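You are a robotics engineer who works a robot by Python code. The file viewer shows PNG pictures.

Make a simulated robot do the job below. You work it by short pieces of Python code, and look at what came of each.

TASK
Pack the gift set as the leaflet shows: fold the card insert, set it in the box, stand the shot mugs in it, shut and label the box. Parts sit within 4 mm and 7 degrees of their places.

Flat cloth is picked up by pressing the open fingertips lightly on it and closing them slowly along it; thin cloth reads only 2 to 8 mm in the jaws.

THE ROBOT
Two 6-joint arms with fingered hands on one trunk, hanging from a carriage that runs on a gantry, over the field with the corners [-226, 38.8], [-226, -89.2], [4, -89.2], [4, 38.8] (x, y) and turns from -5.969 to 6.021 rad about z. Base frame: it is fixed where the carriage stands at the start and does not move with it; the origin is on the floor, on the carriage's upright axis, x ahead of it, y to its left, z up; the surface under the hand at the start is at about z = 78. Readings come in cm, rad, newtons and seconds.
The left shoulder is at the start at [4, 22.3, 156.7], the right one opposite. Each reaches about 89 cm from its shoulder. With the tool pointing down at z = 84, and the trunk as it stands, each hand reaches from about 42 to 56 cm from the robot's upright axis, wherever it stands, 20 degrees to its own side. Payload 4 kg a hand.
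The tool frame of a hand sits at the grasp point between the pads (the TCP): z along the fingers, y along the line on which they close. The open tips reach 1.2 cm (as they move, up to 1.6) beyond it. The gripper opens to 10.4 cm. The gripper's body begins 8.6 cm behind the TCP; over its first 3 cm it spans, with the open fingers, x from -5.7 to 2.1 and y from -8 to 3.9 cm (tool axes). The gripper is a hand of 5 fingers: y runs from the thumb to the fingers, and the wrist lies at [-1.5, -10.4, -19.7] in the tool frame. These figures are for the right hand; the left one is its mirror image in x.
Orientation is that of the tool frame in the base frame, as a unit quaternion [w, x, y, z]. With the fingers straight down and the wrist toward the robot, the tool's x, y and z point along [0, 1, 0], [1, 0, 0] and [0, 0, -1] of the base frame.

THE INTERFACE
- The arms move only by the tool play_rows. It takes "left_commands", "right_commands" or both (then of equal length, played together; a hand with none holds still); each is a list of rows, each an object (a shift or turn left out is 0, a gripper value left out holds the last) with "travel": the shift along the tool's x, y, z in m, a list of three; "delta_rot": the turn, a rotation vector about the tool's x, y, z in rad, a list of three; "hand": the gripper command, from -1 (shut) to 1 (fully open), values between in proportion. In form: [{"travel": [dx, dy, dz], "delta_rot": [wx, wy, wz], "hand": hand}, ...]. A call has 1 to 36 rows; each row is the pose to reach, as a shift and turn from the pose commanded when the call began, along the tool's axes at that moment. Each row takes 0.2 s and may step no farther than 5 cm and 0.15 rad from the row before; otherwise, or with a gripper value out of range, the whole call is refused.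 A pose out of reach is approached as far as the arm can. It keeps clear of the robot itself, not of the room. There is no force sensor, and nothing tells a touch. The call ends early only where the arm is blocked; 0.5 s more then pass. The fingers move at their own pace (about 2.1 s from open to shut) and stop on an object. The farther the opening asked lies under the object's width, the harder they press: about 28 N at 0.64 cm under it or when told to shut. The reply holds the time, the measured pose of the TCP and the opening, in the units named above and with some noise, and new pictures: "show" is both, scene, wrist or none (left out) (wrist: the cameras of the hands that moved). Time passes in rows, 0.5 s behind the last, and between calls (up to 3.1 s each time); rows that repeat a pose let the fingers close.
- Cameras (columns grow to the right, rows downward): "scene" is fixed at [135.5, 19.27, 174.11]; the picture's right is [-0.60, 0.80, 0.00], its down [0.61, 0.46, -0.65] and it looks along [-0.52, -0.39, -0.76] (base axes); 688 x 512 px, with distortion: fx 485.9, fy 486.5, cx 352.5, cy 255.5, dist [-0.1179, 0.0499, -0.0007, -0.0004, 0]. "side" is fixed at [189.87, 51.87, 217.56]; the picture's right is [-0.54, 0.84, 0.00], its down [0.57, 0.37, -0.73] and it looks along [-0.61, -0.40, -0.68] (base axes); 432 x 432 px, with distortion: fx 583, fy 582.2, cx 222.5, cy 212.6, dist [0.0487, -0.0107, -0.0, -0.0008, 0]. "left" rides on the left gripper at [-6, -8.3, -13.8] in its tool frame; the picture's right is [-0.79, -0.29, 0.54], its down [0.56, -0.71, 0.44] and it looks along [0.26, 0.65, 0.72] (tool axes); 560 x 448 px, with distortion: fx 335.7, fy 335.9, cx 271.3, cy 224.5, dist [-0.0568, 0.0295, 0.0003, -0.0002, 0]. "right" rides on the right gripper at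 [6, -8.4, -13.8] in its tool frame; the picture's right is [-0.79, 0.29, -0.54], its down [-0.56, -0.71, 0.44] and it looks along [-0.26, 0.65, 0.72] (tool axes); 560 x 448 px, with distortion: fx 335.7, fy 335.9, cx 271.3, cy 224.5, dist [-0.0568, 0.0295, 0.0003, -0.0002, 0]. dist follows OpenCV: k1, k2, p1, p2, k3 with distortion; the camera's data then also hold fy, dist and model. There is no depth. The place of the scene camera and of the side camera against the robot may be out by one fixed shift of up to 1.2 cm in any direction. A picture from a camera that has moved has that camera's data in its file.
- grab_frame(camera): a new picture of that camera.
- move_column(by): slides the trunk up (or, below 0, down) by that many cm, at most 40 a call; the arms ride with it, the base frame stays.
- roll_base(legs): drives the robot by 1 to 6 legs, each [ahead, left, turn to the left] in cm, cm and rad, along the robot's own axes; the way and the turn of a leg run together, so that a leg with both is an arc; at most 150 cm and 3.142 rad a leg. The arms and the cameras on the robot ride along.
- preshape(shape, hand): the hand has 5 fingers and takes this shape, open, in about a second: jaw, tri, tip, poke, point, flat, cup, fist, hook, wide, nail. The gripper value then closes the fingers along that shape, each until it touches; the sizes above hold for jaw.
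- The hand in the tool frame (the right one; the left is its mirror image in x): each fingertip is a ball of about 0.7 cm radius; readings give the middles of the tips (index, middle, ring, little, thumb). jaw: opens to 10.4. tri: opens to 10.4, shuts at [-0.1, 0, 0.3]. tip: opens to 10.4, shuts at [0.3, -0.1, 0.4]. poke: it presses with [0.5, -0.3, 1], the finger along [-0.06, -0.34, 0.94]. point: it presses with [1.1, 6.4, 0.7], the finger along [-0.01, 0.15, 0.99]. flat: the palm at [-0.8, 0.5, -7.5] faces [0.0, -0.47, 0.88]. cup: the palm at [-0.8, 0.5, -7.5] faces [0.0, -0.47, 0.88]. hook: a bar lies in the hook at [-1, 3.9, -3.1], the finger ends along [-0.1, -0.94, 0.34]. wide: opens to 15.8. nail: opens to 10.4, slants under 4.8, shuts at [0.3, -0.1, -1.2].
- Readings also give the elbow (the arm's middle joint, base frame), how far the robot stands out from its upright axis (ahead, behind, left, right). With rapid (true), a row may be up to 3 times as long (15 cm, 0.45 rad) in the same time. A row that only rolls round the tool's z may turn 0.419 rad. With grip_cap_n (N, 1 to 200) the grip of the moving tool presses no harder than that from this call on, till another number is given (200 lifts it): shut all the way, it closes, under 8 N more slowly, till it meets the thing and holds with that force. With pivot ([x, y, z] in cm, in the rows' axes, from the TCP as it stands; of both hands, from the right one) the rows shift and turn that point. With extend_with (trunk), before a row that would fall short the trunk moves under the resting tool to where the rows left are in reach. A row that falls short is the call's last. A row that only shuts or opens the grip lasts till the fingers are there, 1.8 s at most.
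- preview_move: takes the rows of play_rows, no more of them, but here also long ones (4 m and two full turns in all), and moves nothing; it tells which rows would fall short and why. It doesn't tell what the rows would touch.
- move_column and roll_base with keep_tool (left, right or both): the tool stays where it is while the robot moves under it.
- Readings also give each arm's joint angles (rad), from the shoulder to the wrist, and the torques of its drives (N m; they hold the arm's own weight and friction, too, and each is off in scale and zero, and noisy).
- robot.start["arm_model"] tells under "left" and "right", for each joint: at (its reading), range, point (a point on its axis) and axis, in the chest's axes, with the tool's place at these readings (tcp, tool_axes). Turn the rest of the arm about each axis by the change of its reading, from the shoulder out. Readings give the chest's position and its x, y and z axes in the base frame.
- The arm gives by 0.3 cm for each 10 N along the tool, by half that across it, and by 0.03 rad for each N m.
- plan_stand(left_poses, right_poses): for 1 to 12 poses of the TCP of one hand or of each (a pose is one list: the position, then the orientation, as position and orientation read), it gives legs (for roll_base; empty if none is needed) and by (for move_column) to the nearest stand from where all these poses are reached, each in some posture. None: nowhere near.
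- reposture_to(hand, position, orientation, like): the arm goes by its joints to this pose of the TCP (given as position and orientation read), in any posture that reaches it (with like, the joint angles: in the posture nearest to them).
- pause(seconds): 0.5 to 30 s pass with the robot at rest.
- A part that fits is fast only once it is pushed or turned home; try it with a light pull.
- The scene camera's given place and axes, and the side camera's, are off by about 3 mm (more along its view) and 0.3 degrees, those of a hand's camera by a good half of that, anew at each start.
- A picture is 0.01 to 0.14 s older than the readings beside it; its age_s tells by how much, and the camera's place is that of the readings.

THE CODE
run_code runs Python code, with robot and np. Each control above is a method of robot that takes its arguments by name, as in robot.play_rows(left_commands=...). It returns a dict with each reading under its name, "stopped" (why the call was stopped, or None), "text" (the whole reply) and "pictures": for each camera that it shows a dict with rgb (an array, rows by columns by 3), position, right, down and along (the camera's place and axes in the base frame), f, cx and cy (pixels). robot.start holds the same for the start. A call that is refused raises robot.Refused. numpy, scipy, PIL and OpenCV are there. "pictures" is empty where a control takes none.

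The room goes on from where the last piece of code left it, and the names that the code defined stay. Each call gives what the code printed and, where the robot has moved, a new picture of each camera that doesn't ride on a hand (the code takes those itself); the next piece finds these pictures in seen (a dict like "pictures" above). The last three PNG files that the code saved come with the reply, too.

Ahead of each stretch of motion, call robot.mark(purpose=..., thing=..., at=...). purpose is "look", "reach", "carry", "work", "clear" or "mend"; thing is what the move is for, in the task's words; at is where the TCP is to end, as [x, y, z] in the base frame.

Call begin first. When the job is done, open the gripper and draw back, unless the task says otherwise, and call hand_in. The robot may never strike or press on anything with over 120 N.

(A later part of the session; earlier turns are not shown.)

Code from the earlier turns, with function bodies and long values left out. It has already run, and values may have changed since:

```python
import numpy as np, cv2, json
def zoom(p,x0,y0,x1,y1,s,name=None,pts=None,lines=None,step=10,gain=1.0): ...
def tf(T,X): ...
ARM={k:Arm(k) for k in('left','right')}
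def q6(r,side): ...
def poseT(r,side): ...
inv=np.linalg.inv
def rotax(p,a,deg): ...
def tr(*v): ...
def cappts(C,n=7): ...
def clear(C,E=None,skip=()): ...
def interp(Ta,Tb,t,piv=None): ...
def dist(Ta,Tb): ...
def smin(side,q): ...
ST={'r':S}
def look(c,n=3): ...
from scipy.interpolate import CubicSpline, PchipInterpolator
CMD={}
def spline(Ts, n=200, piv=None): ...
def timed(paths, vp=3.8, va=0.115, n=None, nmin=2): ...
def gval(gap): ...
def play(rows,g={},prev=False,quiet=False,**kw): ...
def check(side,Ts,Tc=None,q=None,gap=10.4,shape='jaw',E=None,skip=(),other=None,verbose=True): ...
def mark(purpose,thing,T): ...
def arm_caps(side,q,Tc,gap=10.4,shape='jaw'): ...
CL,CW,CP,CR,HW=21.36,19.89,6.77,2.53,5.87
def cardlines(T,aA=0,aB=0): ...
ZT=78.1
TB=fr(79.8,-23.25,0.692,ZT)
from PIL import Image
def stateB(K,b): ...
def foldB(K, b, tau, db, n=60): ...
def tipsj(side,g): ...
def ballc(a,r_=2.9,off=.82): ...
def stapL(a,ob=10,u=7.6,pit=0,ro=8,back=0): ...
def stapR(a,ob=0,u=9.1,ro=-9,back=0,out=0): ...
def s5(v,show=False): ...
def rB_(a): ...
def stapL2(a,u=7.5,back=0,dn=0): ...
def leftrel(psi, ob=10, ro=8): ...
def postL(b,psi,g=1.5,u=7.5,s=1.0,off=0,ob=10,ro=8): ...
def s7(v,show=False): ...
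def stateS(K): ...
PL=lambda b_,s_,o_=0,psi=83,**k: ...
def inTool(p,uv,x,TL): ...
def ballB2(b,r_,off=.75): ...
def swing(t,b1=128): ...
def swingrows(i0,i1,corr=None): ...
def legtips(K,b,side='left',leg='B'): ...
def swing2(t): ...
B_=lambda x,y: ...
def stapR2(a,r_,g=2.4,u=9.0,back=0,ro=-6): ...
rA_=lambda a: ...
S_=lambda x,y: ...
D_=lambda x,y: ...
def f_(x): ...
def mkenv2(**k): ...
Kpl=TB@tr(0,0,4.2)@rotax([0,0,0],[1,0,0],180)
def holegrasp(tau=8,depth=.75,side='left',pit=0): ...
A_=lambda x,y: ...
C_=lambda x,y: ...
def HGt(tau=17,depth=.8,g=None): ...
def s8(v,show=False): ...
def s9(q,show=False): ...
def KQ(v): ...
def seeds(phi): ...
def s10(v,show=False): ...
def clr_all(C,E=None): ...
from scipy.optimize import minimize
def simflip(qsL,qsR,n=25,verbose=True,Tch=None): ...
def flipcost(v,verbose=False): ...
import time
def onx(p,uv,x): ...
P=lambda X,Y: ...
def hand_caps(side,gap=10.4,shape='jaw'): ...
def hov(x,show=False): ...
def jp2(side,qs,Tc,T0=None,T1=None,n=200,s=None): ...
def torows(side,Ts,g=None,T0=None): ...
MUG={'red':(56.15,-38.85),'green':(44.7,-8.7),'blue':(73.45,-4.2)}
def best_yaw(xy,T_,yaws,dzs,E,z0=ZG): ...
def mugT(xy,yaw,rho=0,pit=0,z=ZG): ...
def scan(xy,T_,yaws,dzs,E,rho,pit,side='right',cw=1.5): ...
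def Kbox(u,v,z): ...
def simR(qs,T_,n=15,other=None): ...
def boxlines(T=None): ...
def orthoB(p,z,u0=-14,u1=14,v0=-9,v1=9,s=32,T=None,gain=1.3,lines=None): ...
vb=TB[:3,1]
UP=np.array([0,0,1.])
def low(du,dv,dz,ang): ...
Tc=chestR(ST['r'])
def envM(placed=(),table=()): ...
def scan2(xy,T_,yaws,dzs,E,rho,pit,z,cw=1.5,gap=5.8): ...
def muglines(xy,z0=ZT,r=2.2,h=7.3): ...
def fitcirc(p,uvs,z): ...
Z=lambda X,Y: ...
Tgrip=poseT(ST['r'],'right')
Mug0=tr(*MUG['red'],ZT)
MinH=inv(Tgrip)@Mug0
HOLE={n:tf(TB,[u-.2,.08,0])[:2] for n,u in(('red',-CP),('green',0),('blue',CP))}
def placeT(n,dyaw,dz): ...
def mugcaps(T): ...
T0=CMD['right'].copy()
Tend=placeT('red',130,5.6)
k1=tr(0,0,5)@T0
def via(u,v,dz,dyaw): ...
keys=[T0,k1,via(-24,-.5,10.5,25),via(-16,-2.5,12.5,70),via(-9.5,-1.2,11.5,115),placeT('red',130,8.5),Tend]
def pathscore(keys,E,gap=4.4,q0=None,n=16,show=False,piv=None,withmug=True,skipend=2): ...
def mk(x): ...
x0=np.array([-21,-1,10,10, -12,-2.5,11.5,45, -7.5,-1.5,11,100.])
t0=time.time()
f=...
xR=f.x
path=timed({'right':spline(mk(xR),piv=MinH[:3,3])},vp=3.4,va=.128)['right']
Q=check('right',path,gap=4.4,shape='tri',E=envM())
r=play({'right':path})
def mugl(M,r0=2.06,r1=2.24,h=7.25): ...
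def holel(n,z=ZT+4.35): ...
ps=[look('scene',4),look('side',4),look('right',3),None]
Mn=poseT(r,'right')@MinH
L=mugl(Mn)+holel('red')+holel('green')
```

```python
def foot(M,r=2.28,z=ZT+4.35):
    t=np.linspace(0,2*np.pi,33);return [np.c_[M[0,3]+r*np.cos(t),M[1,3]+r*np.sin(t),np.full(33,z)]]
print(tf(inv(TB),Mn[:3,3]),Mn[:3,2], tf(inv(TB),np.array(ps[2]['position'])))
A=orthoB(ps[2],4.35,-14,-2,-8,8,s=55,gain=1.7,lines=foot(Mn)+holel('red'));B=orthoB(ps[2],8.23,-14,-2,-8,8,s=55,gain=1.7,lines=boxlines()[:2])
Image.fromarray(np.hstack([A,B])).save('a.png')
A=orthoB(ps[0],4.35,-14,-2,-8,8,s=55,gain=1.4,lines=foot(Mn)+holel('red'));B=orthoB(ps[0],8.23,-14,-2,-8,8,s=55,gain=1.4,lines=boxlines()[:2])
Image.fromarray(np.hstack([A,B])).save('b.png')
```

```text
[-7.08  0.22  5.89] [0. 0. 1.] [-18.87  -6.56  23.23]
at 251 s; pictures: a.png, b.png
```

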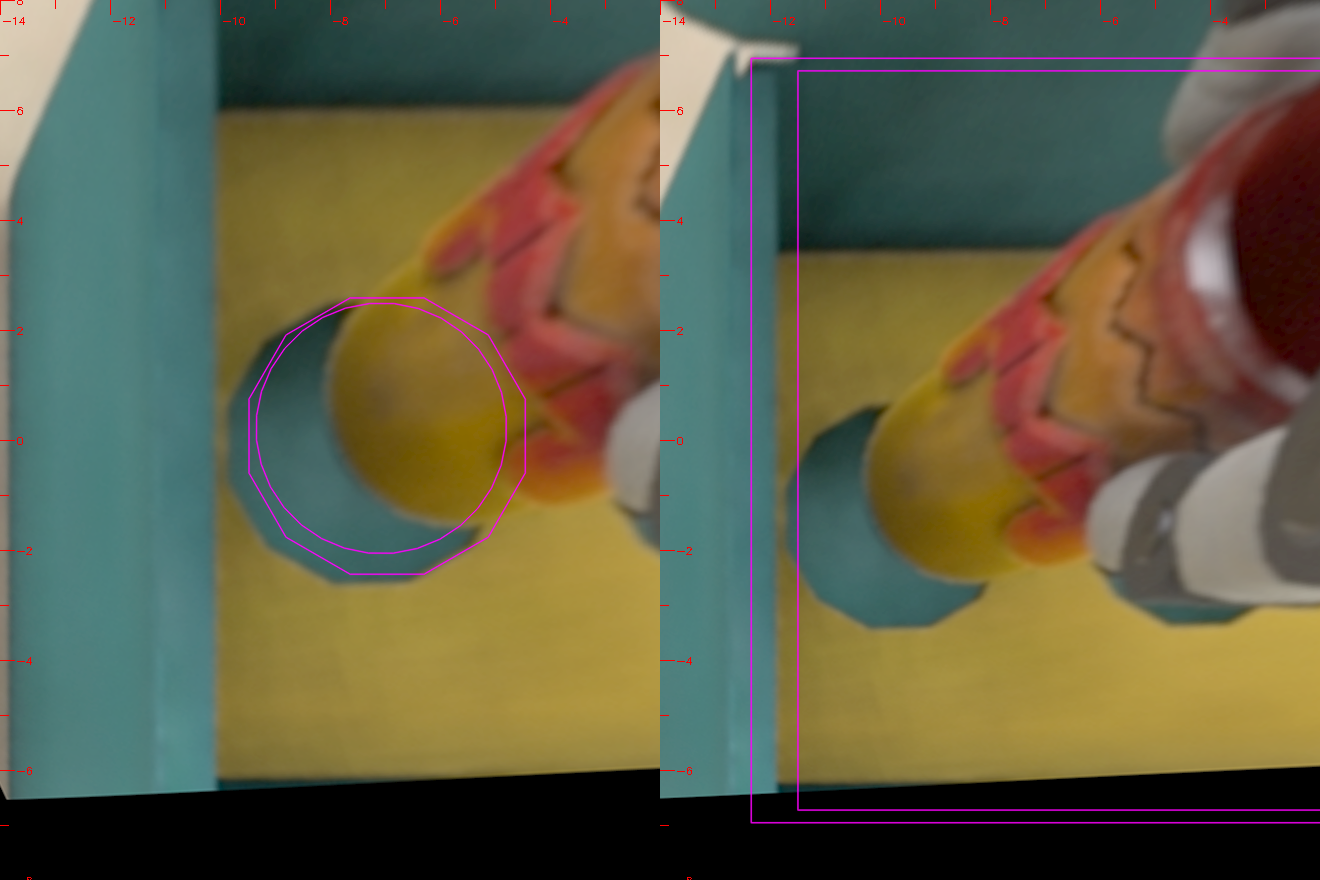

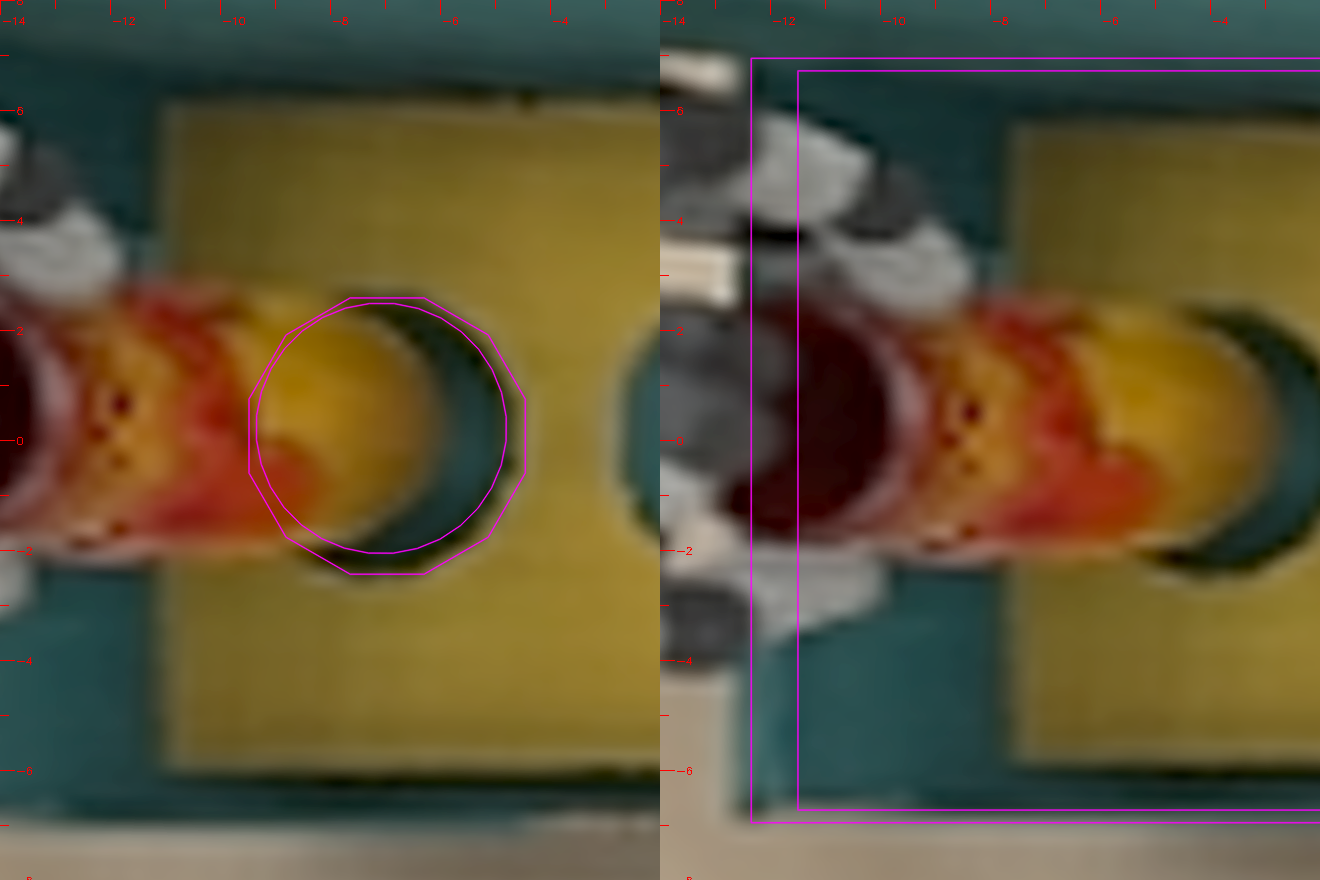

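```python
HOLE['red']=tf(TB,[-7.22,-.03,0])[:2]
rows=[placeT('red',130,dz) for dz in(5.1,4.5,3.9,3.4)]
r=play({'right':rows});print(r['right_fingertips'])
ps=[look('scene',3),None,look('right',2),None];Mn=poseT(r,'right')@MinH;print(tf(inv(TB),Mn[:3,3]))
A=orthoB(ps[2],4.35,-14,-2,-8,8,s=55,gain=1.7,lines=foot(Mn));B=orthoB(ps[0],4.35,-12,3,-8,8,s=55,gain=1.4,lines=foot(Mn)+cardlines(Kpl)[:1])
Image.fromarray(np.hstack([A,B])).save('a.png')
```

```text
t 253.0 stopped None base [3.77, -22.02, 0.604] chest [3.77, -22.12, 129.03]
right [74.04, -28.14, 88.03] [0.114, -0.206, 0.968, 0.084] gap 3.86 q [ 0.49  0.67  1.22  1.37 -1.55 -1.62]
right meas-cmd [-0.05 -0.15  0.08] [-0.07  0.04 -0.04]
[[0.81, 2.38, 0.38], [-1.06, 2.61, 0.4], [-2.75, -0.58, -6.44], [-4.25, -0.77, -7.03], [-0.01, -3.03, 0.29]]
[-7.36 -0.11  3.69]
at 253 s; pictures: scene, side, a.png
```

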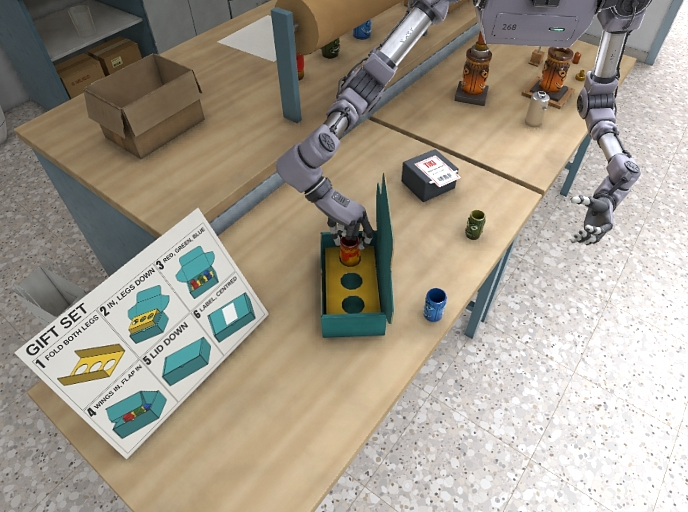

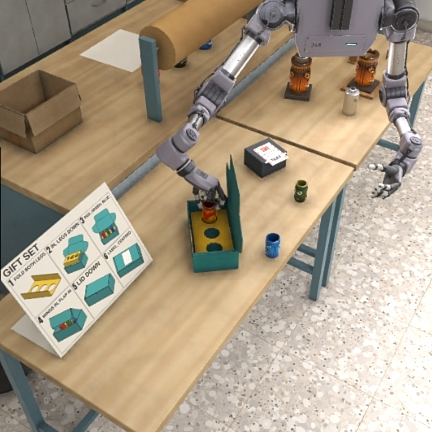

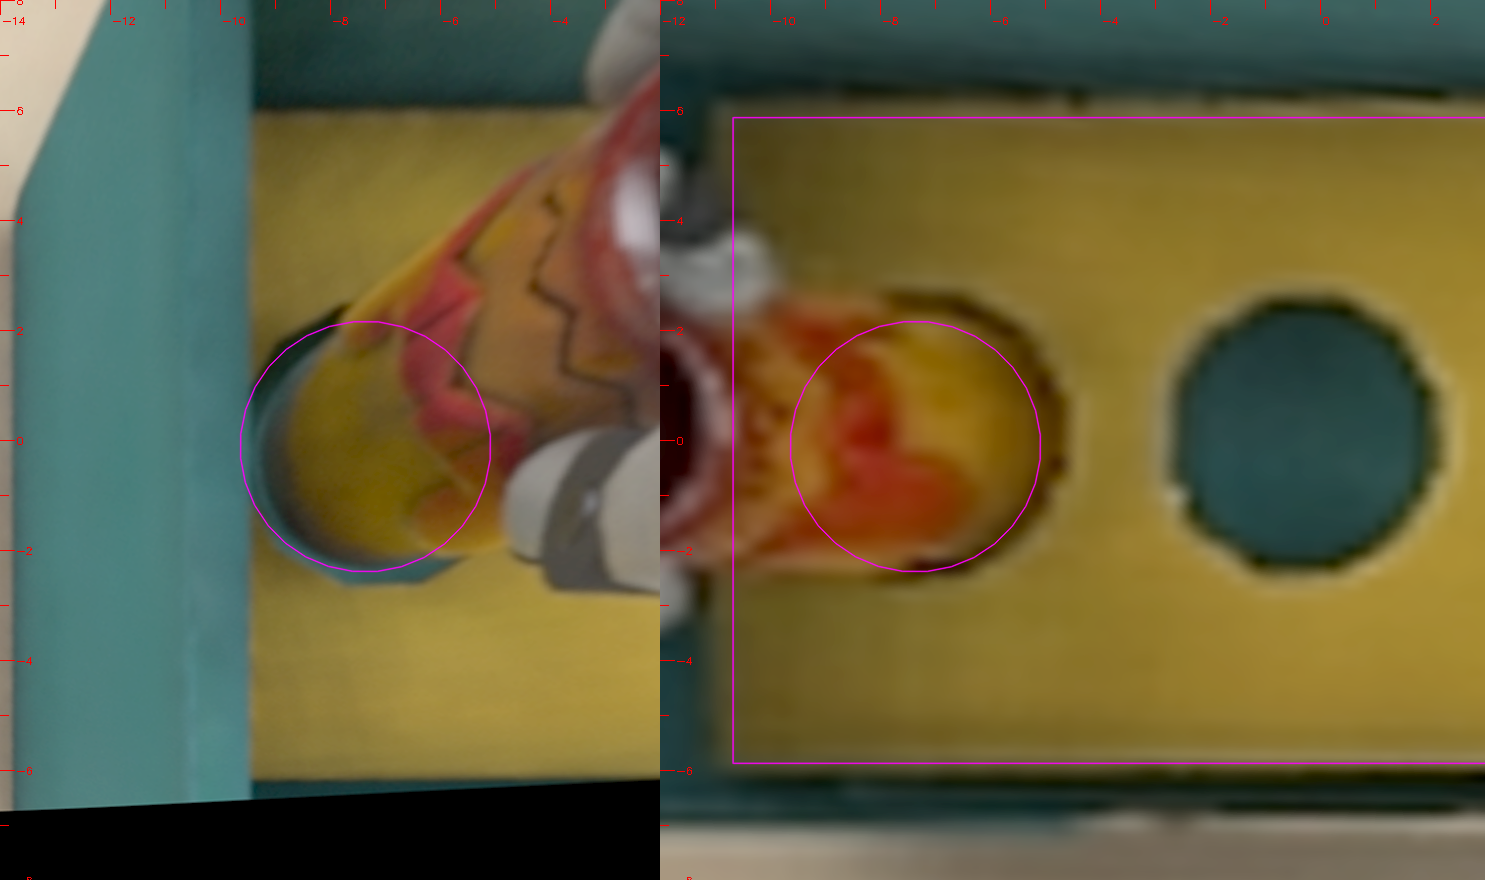

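```python
HOLE['red']=tf(TB,[-7.15,0,0])[:2]
rows=[placeT('red',130,dz) for dz in(2.6,1.6,.7,.2,-.05)]
r=play({'right':rows});print(r['right_fingertips'])
ps=[look('scene',3),None,look('right',2),None];Mn=poseT(r,'right')@MinH;print(tf(inv(TB),Mn[:3,3]))
zoom(ps[2],0,100,400,448,2.5,'a.png',step=40,lines=mugl(Mn),gain=1.4);zoom(ps[0],315,195,390,295,10,'b.png',step=10,gain=1.2)
HOLE['green']=tf(TB,[-7.2+CP,0,0])[:2];HOLE['blue']=tf(TB,[-7.2+2*CP,0,0])[:2]
o=[]
for rho in(-25,-15,-5):
  for pit in(4,8,12):
    b=scan2(HOLE['green'],Tc,range(60,141,10),(6,0),envM(('red',)),rho,pit,84.2,cw=1.3,gap=5.5)
    a=scan2(MUG['green'],Tc,range(40,161,10),(4,0),envM(),rho,pit,84,cw=4,gap=8);o.append((min(a[0],b[0]),rho,pit,a,b))
for x in sorted(o,key=lambda x:-x[0])[:9]:print(x)
```

```text
t 254.3 stopped None base [3.77, -22.02, 0.604] chest [3.78, -22.11, 129.03]
right [74.04, -27.92, 84.63] [0.114, -0.206, 0.968, 0.084] gap 3.85 q [ 0.5   0.63  1.11  1.33 -1.51 -1.71]
right meas-cmd [-0.09  0.01  0.13] [-0.07  0.04 -0.04]
[[0.81, 2.38, 0.38], [-0.94, 2.68, 0.41], [-2.75, -0.58, -6.44], [-4.25, -0.77, -7.03], [-0.09, -3.03, 0.33]]
[-7.22  0.06  0.29]
(1.01, -25, 12, (1.02, 120, 0.27, 6.7, (4.1, 'th', 'table'), [-0.2, -0.0, 2.1, 0.8, -1.5, -1.5]), (1.01, 110, 0.65, 4.6, (1.4, 'th', 'front'), [0.6, 0.6, 0.9, 1.4, -1.3, -1.9]))
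(0.98, -15, 12, (1.02, 110, 0.29, 6.6, (4.1, 'th', 'table'), [-0.1, -0.1, 2.1, 0.7, -1.5, -1.3]), (0.98, 100, 0.62, 4.4, (1.4, 'th', 'red0'), [0.7, 0.5, 0.9, 1.3, -1.3, -1.6]))
(0.92, -25, 8, (1.12, 130, 0.3, 6.7, (4.5, 'th', 'table'), [-0.1, -0.0, 2.1, 0.8, -1.6, -1.6]), (0.92, 110, 0.64, 5.3, (1.2, 'f0', 'lid'), [0.6, 0.6, 1.0, 1.3, -1.3, -1.8]))
(0.91, -15, 8, (0.91, 120, 0.23, 6.6, (4.5, 'th', 'table'), [-0.0, -0.1, 2.1, 0.7, -1.7, -1.4]), (1.08, 100, 0.6, 5.0, (1.4, 'f0', 'lid'), [0.6, 0.5, 0.9, 1.2, -1.3, -1.6]))
(0.86, -25, 4, (0.91, 130, 0.23, 6.4, (4.8, 'th', 'table'), [-0.1, -0.1, 2.1, 0.7, -1.7, -1.6]), (0.86, 120, 0.48, 3.9, (1.3, 'f0', 'lid'), [0.7, 0.5, 0.8, 1.2, -1.4, -2.0]))
(0.85, -5, 8, (0.92, 100, 0.23, 6.6, (4.5, 'th', 'table'), [-0.1, -0.2, 2.1, 0.5, -1.6, -1.1]), (0.85, 90, 0.57, 4.0, (1.1, 'th', 'red0'), [0.7, 0.5, 0.8, 1.1, -1.3, -1.4]))
(0.8, -5, 12, (1.05, 100, 0.3, 6.8, (4.2, 'th', 'table'), [-0.1, -0.1, 2.1, 0.6, -1.5, -1.0]), (0.8, 90, 0.6, 3.6, (1.1, 'th', 'red0'), [0.7, 0.5, 0.8, 1.2, -1.3, -1.5]))
(0.65, -15, 4, (0.65, 120, 0.16, 6.4, (4.8, 'th', 'table'), [-0.0, -0.2, 2.1, 0.5, -1.7, -1.4]), (0.85, 100, 0.57, 5.5, (1.1, 'f0', 'lid'), [0.6, 0.5, 1.0, 1.1, -1.3, -1.5]))
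(0.65, -5, 4, (0.65, 100, 0.16, 6.5, (4.8, 'th', 'table'), [-0.0, -0.2, 2.1, 0.4, -1.7, -1.1]), (0.92, 90, 0.53, 4.4, (1.2, 'th', 'red0'), [0.7, 0.5, 0.8, 1.0, -1.4, -1.4]))
at 254 s; pictures: scene, side, a.png, b.png
```

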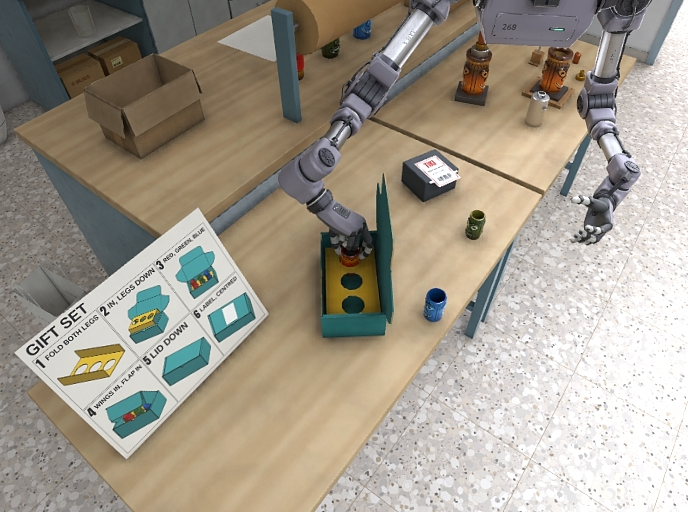

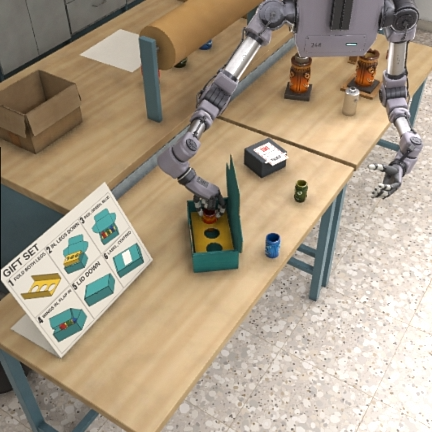

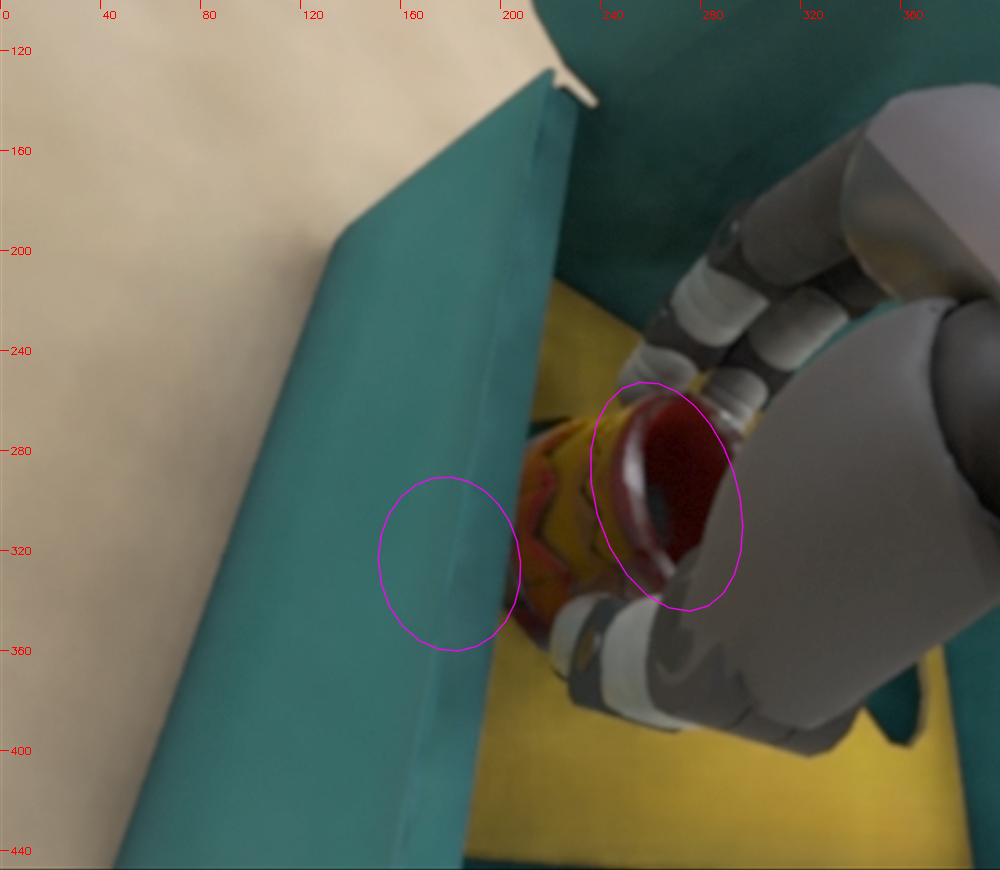

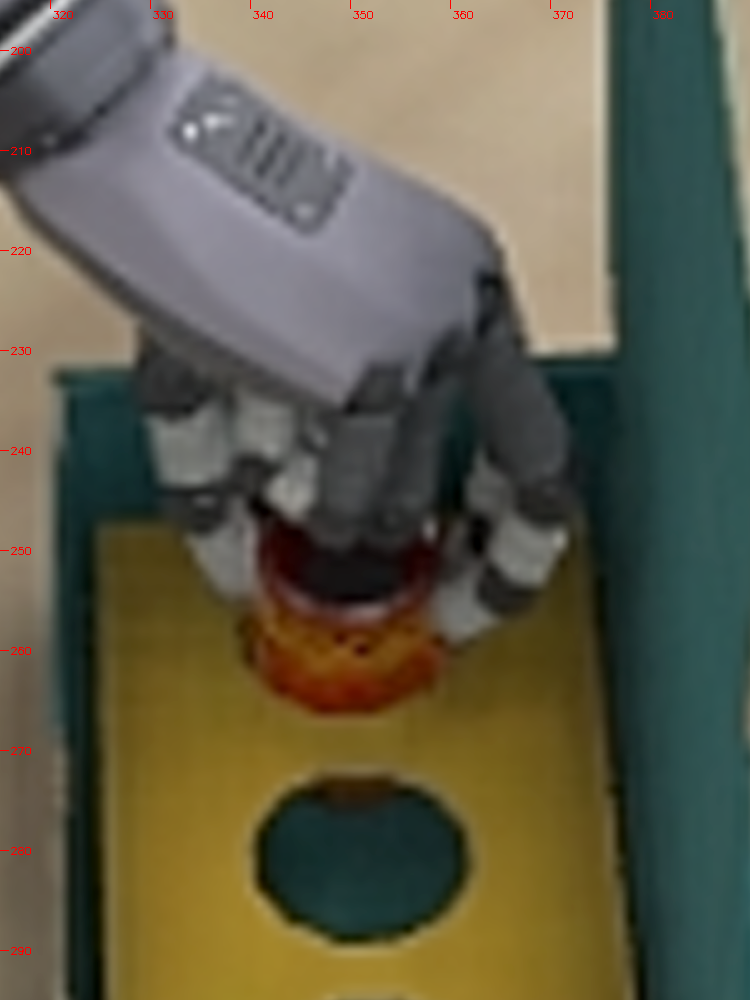

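```python
def fastclear(C,E):
    X,r,nm=cappts(C);best=np.full(len(X),99.)
    for k,(Ti,c,h) in E.items():
        d=np.abs(X@Ti[:3,:3].T+Ti[:3,3]-c)-h;d=np.linalg.norm(np.maximum(d,0),axis=1)+np.minimum(d.max(1),0)-r;best=np.minimum(best,d)
    return best,nm
def jplan(side,qa,qb,E,gap,shape,extra=None,nv=2,want=3.5,x0=None,n=17,fev=900,Tch=None,wl=.25,ramp=True):
    Tch=Tc if Tch is None else Tch;s=np.linspace(0,1,nv+2);base=qa+(qb-qa)*s[:,None];ts=np.linspace(0,1,n)
    def QS(x):q=base.copy();q[1:-1]+=x.reshape(nv,6);return q
    def cost(x,show=False):
        Q=PchipInterpolator(s,QS(x))(ts);c=0;Ts=[]
        for t,q in zip(ts,Q):
            T=Tch@ARM[side].fk(q);Ts.append(T);C=arm_caps(side,q,Tch,gap,shape)+(extra(T) if extra else [])
            d,nm=fastclear(C,E);w=want*(min(1,.45+4*min(t,1-t)) if ramp else 1)
            if 0<t<1:c+=max(0,w-d.min())**2+.05*np.sum(np.maximum(0,w-d)**2)+60*max(0,.22-ARM[side].margin(q))**2*10+max(0,4.3-smin(side,q))**2
            if show:print(tf(inv(TB),T[:3,3]).round(0),q.round(1),round(smin(side,q),1),clear(C,E)[0])
        L=sum(max(dist(a,b)[0]/3.6,dist(a,b)[1]/.13) for a,b in zip(Ts[:-1],Ts[1:]))
        if show:print('rows',L)
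        return c+wl*L+2*np.sum(np.diff(QS(x),2,axis=0)**2)
    x0=np.zeros(nv*6) if x0 is None else np.array(x0,float).ravel()
    f=minimize(cost,x0,method='L-BFGS-B',options=dict(maxfun=fev,eps=.01));print('cost',f.fun,f.x.round(2));cost(f.x,True);return QS(f.x)
RHO,PIT=-15,9
Tup=tr(*(UP*4.5-vb*.7))@CMD['right'];qa,e=ARM['right'].ik(inv(Tc)@Tup,q6(ST['r'],'right'))
TpreG=tr(0,0,6)@rotax([*MUG['green'],84],[np.cos(np.radians(25)),np.sin(np.radians(25)),0],5)@mugT(MUG['green'],115,RHO,PIT,84)
qb,e=ARM['right'].ik(inv(Tc)@TpreG,np.array([0,-.1,2.1,.7,-1.6,-1.3]),it=60);print(qa,qb,e,TpreG[:3,2])
t0=time.time();QG=jplan('right',qa,qb,envM(('red',),('green','blue')),6.5,'tri',x0=[[.1,.2,.5,0,.3,0],[.1,.15,.4,0,.3,0]]);print(time.time()-t0)
```

```text
[ 0.5   0.69  1.21  1.38 -1.56 -1.62] [-0.04 -0.02  2.24  0.8  -1.67 -1.15] 0.005826281154947585 [ 0.14  0.32 -0.94]
cost 6.889593512903977 [ 0.15  0.41  0.43 -0.08  0.26  0.01  0.08  0.23  0.33 -0.01  0.23  0.  ]
[-7. -1. 11.] [ 0.5  0.7  1.2  1.4 -1.6 -1.6] 6.3 (2.0, 'f0', 'lid')
[-5. -4. 18.] [ 0.5  0.8  1.4  1.3 -1.5 -1.6] 7.0 (4.2, 'f0', 'flap')
[-3. -4. 24.] [ 0.5  0.8  1.6  1.3 -1.4 -1.6] 7.2 (4.3, 'f0', 'flap')
[-2. -3. 30.] [ 0.5  0.8  1.7  1.2 -1.4 -1.5] 6.9 (3.4, 'f0', 'flap')
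[-2. -1. 34.] [ 0.5  0.9  1.9  1.2 -1.4 -1.5] 6.4 (4.3, 'f0', 'flap')
[-2.  1. 36.] [ 0.5  0.9  2.   1.1 -1.3 -1.5] 6.0 (5.1, 'f0', 'flap')
[-3.  3. 37.] [ 0.5  0.8  2.   1.1 -1.3 -1.4] 5.7 (5.6, 'f0', 'flap')
[-3.  6. 36.] [ 0.4  0.8  2.1  1.1 -1.3 -1.4] 5.7 (5.3, 'f0', 'flap')
[-4. 11. 34.] [ 0.4  0.7  2.2  1.  -1.4 -1.4] 5.9 (4.5, 'th', 'flap')
[-5. 15. 31.] [ 0.3  0.6  2.2  1.  -1.4 -1.4] 6.0 (3.5, 'th', 'flap')
[-6. 18. 28.] [ 0.3  0.5  2.2  1.  -1.4 -1.3] 6.2 (6.0, 'th', 'flap')
[-7. 21. 25.] [ 0.2  0.4  2.2  1.  -1.4 -1.3] 6.4 (8.2, 'th', 'flap')
[-9. 23. 22.] [ 0.2  0.3  2.2  0.9 -1.4 -1.3] 6.5 (7.3, 'elbow', 'printer')
[-10.  26.  19.] [ 0.1  0.2  2.2  0.9 -1.5 -1.2] 6.6 (6.3, 'elbow', 'printer')
[-13.  28.  17.] [ 0.1  0.2  2.2  0.9 -1.5 -1.2] 6.6 (5.6, 'elbow', 'printer')
[-15.  31.  14.] [ 0.   0.1  2.2  0.8 -1.6 -1.2] 6.6 (5.5, 'elbow', 'printer')
[-18.  34.  12.] [-0.  -0.   2.2  0.8 -1.7 -1.2] 6.5 (3.1, 'th', 'green')
rows 20.513976310364285
59.06562304496765
at 254 s; pictures: none, as the robot has not moved
```

```python
def join(*Ps,n=260,sm=9):
    P=[Ps[0][0]]
    for p in Ps:P+=list(p[1:])
    s=np.r_[0,np.cumsum([max(dist(a,b)[0],dist(a,b)[1]*25,1e-4) for a,b in zip(P[:-1],P[1:])])]
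    idx=np.interp(np.linspace(0,s[-1],n),s,np.arange(len(P)));R=[interp(P[min(int(i),len(P)-2)],P[min(int(i),len(P)-2)+1],i-min(int(i),len(P)-2)) for i in idx]
    X=np.array([T[:3,3] for T in R]);out=[]
    for i,T in enumerate(R):
        k=min(sm,i,n-1-i);T=T.copy();T[:3,3]=X[i-k:i+k+1].mean(0);out.append(T)
    return out
T0=CMD['right'].copy()
P=join(spline([T0,tr(0,0,2.5)@T0,Tup],n=30),jp2('right',QG,Tc,Tup,TpreG))
path=timed({'right':P},vp=4.2,va=.13)['right'];print(len(path))
Q=check('right',path,gap=6.5,shape='tri',E=envM((),('green','blue')),other=arm_caps('left',q6(ST['r'],'left'),Tc,7))
gs=[gval(5.6)]*5+[gval(7.6)]*(len(path)-5)
mark('clear','red shot mug',Tup)
r=play({'right':[T0.copy()]},g={'right':gval(5.6)});print(r['right_fingertips'])
assert r['right_finger_gap']>4.9
mark('reach','green shot mug',mugT(MUG['green'],115,RHO,PIT,84))
r=play({'right':path},g={'right':gs});print(r['right_fingertips'])
ps=[look('scene',3),look('side',3),look('right',3),None]
zoom(ps[2],0,0,560,448,2,'a.png',step=40,lines=mugl(tr(*MUG['green'],ZT)))
Image.fromarray(orthoB(ps[0],4.35,s=30,lines=cardlines(Kpl)[:1]+cardlines(Kpl)[3:])).save('b.png')
```

```text
21
right n 21 ikerr 0.02 margin 0.27 smin 5.7 maxstep 0.13 clear (1.3, 'f0', 'lid', 0) other (16.4, 'f0', 'th', 20) qend [-0.04 -0.02  2.24  0.8  -1.67 -1.15]
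t 255.9 stopped None base [3.77, -22.02, 0.604] chest [3.77, -22.12, 129.03]
right [74.09, -27.84, 84.5] [0.114, -0.206, 0.968, 0.084] gap 5.61 q [ 0.5   0.63  1.11  1.33 -1.51 -1.72]
right meas-cmd [-0.04  0.09  0.  ] [-0.07  0.04 -0.04]
[[0.97, 3.4, 0.41], [-1.03, 3.48, 0.43], [-2.57, -0.78, -5.67], [-4.19, -0.84, -6.17], [-0.02, -3.57, 0.32]]
t 260.6 stopped None base [3.78, -22.02, 0.604] chest [3.79, -22.11, 129.03]
right [44.55, -8.79, 90.29] [0.099, -0.197, 0.965, 0.144] gap 7.6 q [-0.04 -0.02  2.24  0.8  -1.67 -1.15]
right meas-cmd [-0.01  0.06 -0.01] [-0.26  0.12 -0.07]
[[0.93, 4.46, 0.43], [-1.02, 4.43, 0.4], [-2.57, -0.78, -5.67], [-4.26, -0.98, -6.18], [-0.03, -4.51, 0.3]]
at 261 s; pictures: scene, side, a.png, b.png
```

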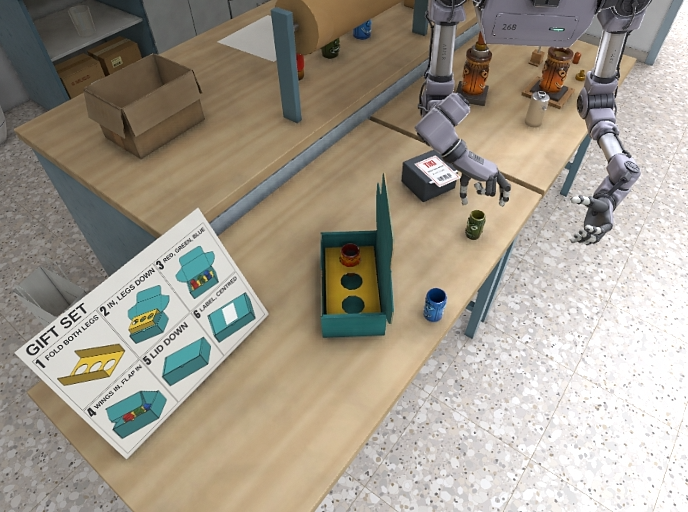

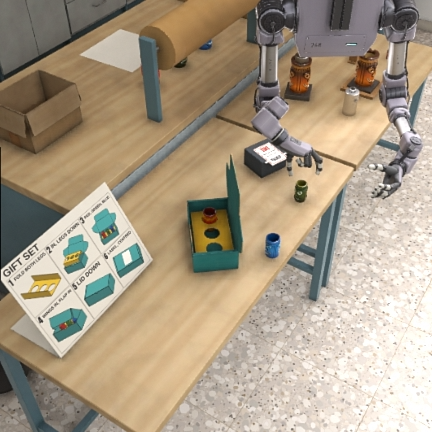

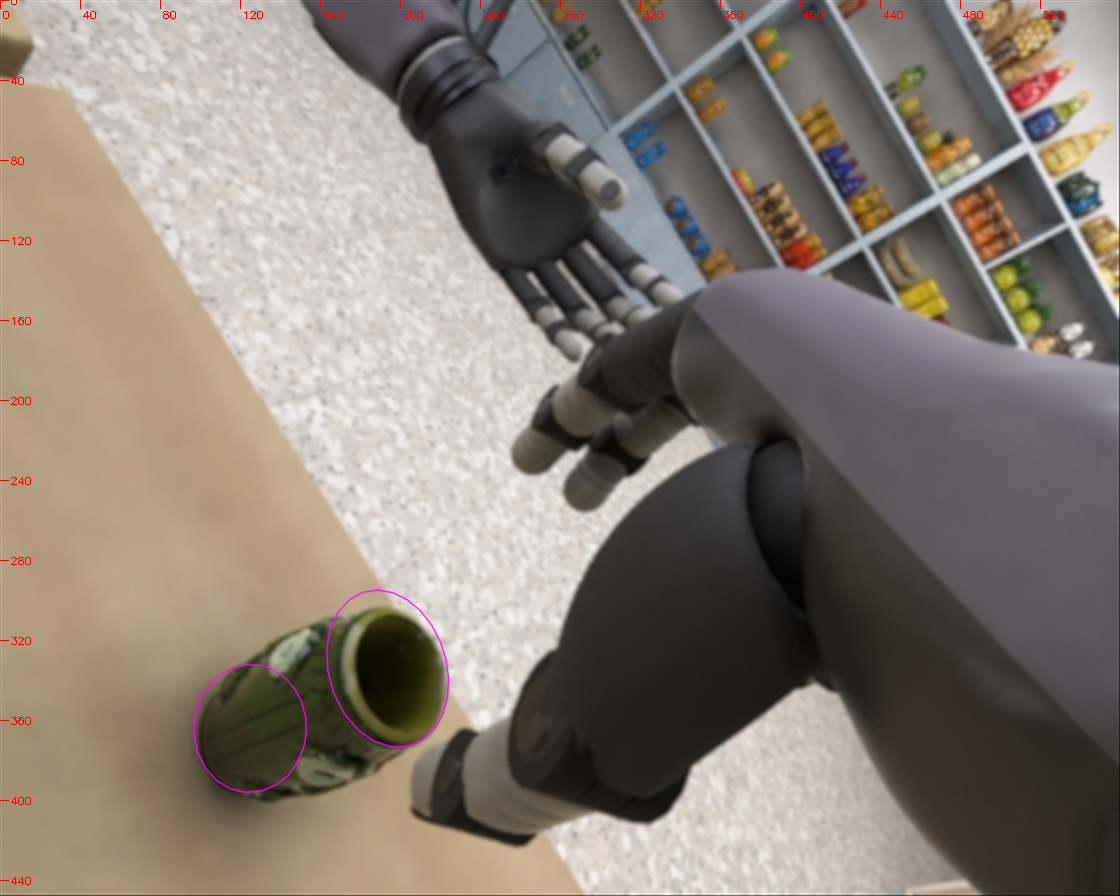

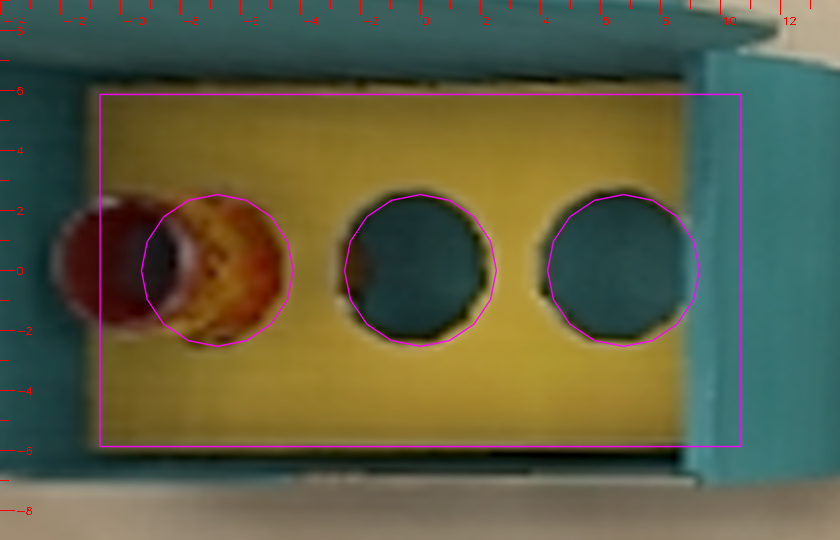

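```python
zoom(ps[2],85,285,235,410,7,'a.png',step=10,gain=1.5)
zoom(ps[0],458,202,496,246,18,'b.png',step=10,lines=mugl(tr(*MUG['green'],ZT)),gain=1.3)
```

```text
at 261 s; pictures: a.png, b.png
```

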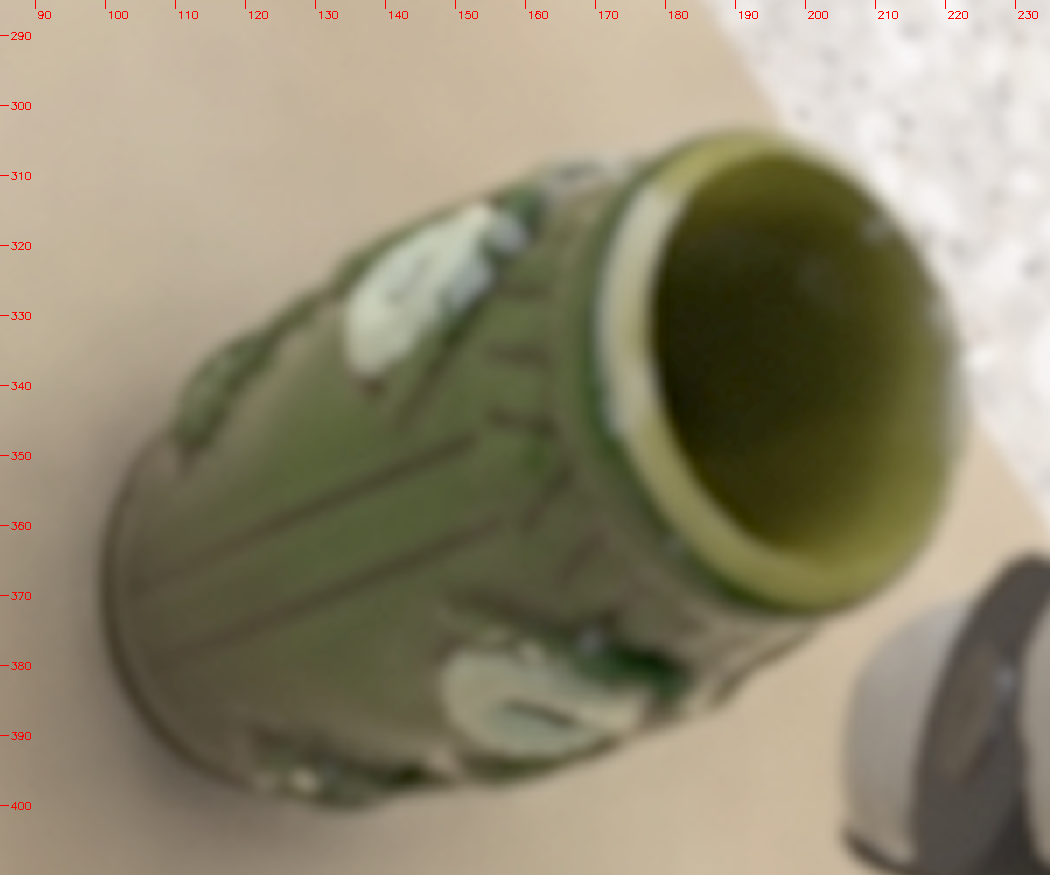

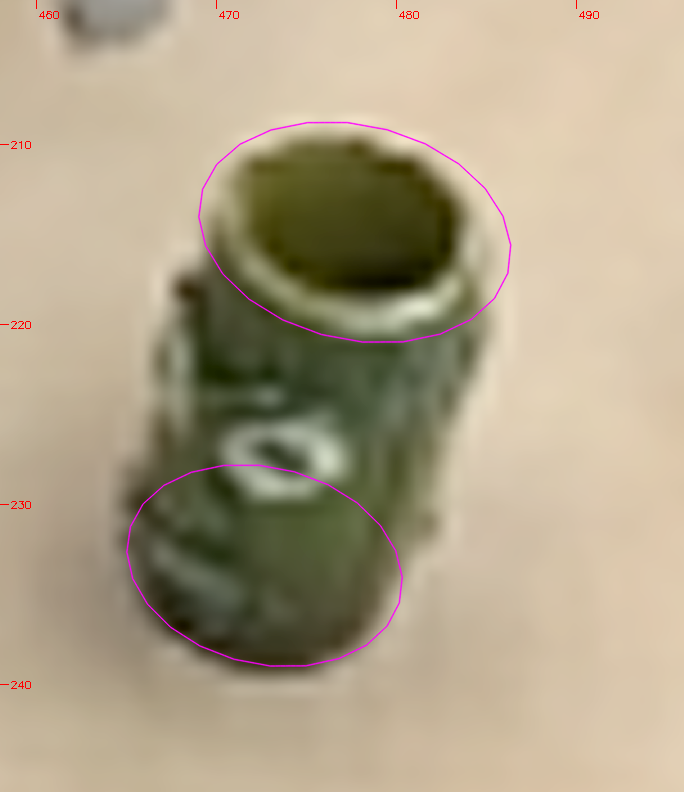

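```python
Z=lambda X,Y:(85+X/7,285+Y/7)
rim=[Z(740,129),Z(962,400),Z(815,612),Z(590,330),Z(890,195),Z(925,540),Z(640,180),Z(655,520)]
for z in(85.1,85.35,85.6):print(z,fitcirc(ps[2],rim,z))
bot=[Z(98,590),Z(115,490),Z(125,690),Z(190,765),Z(150,440)]
print(fitcirc(ps[2],bot,78.3))
```

```text
85.1 (array([45.01, -8.5 ,  2.  ]), array([-0.03, -0.02,  0.02,  0.02,  0.06, -0.03, -0.02,  0.  ]))
85.35 (array([44.94, -8.73,  1.96]), array([-0.03, -0.02,  0.02,  0.02,  0.06, -0.03, -0.02,  0.  ]))
85.6 (array([44.87, -8.96,  1.93]), array([-0.03, -0.02,  0.02,  0.02,  0.06, -0.03, -0.02,  0.  ]))
(array([44.92, -8.83,  1.9 ]), array([-0.  ,  0.02, -0.02,  0.01, -0.02]))
at 261 s; pictures: none, as the robot has not moved
```

```python
MUG['green']=(44.93,-8.77)
Tg=mugT(MUG['green'],115,RHO,PIT,84.0)@tr(0,.15,0)
path=timed({'right':spline([CMD['right'],tr(0,0,2.5)@Tg,Tg])},vp=2.0)['right'];print(len(path))
Q=check('right',path,gap=7,shape='tri',E=envM())
gs=[gval(g_) for g_ in np.linspace(7.6,5.9,len(path))]
r=play({'right':path},g={'right':gs});print(r['right_fingertips'])
r=play({'right':[CMD['right'].copy()]},g={'right':-1.0},grip_cap_n=10);print(r['right_fingertips'])
ps=[look('scene',3),None,look('right',2),None]
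zoom(ps[2],140,230,330,420,5,'a.png',step=20,lines=mugl(tr(*MUG['green'],ZT),1.9,1.96,7.3),gain=1.4);zoom(ps[0],450,185,510,250,13,'b.png',step=10,lines=mugl(tr(*MUG['green'],ZT),1.9,1.96,7.3),gain=1.3)
```

```text
4
right n 4 ikerr 0.01 margin 0.29 smin 6.5 maxstep 0.09 clear (4.5, 'th', 'table', 3) other None qend [-0.07 -0.1   2.1   0.65 -1.61 -1.32]
t 261.9 stopped None base [3.77, -22.01, 0.604] chest [3.79, -22.12, 129.03]
right [44.71, -8.73, 84.31] [0.107, -0.202, 0.968, 0.105] gap 6.35 q [-0.06 -0.09  2.1   0.66 -1.61 -1.31]
right meas-cmd [-0.01  0.03 -0.02] [ 0.04  0.41 -0.18]
[[0.91, 3.96, 0.39], [-0.96, 3.64, 0.39], [-2.55, -0.75, -5.54], [-4.19, -0.97, -6.07], [-0.05, -3.92, 0.39]]
t 263.4 stopped None base [3.77, -22.02, 0.604] chest [3.77, -22.11, 129.03]
right [44.67, -8.71, 84.35] [0.107, -0.202, 0.968, 0.105] gap 3.78 q [-0.06 -0.09  2.1   0.66 -1.61 -1.31]
right meas-cmd [-0.05  0.05  0.02] [ 0.04  0.41 -0.18]
[[0.62, 2.06, 0.42], [-1.05, 2.1, 0.45], [-2.55, -0.75, -5.54], [-4.19, -0.98, -6.19], [0.0, -3.39, 0.31]]
at 263 s; pictures: scene, side, a.png, b.png
```

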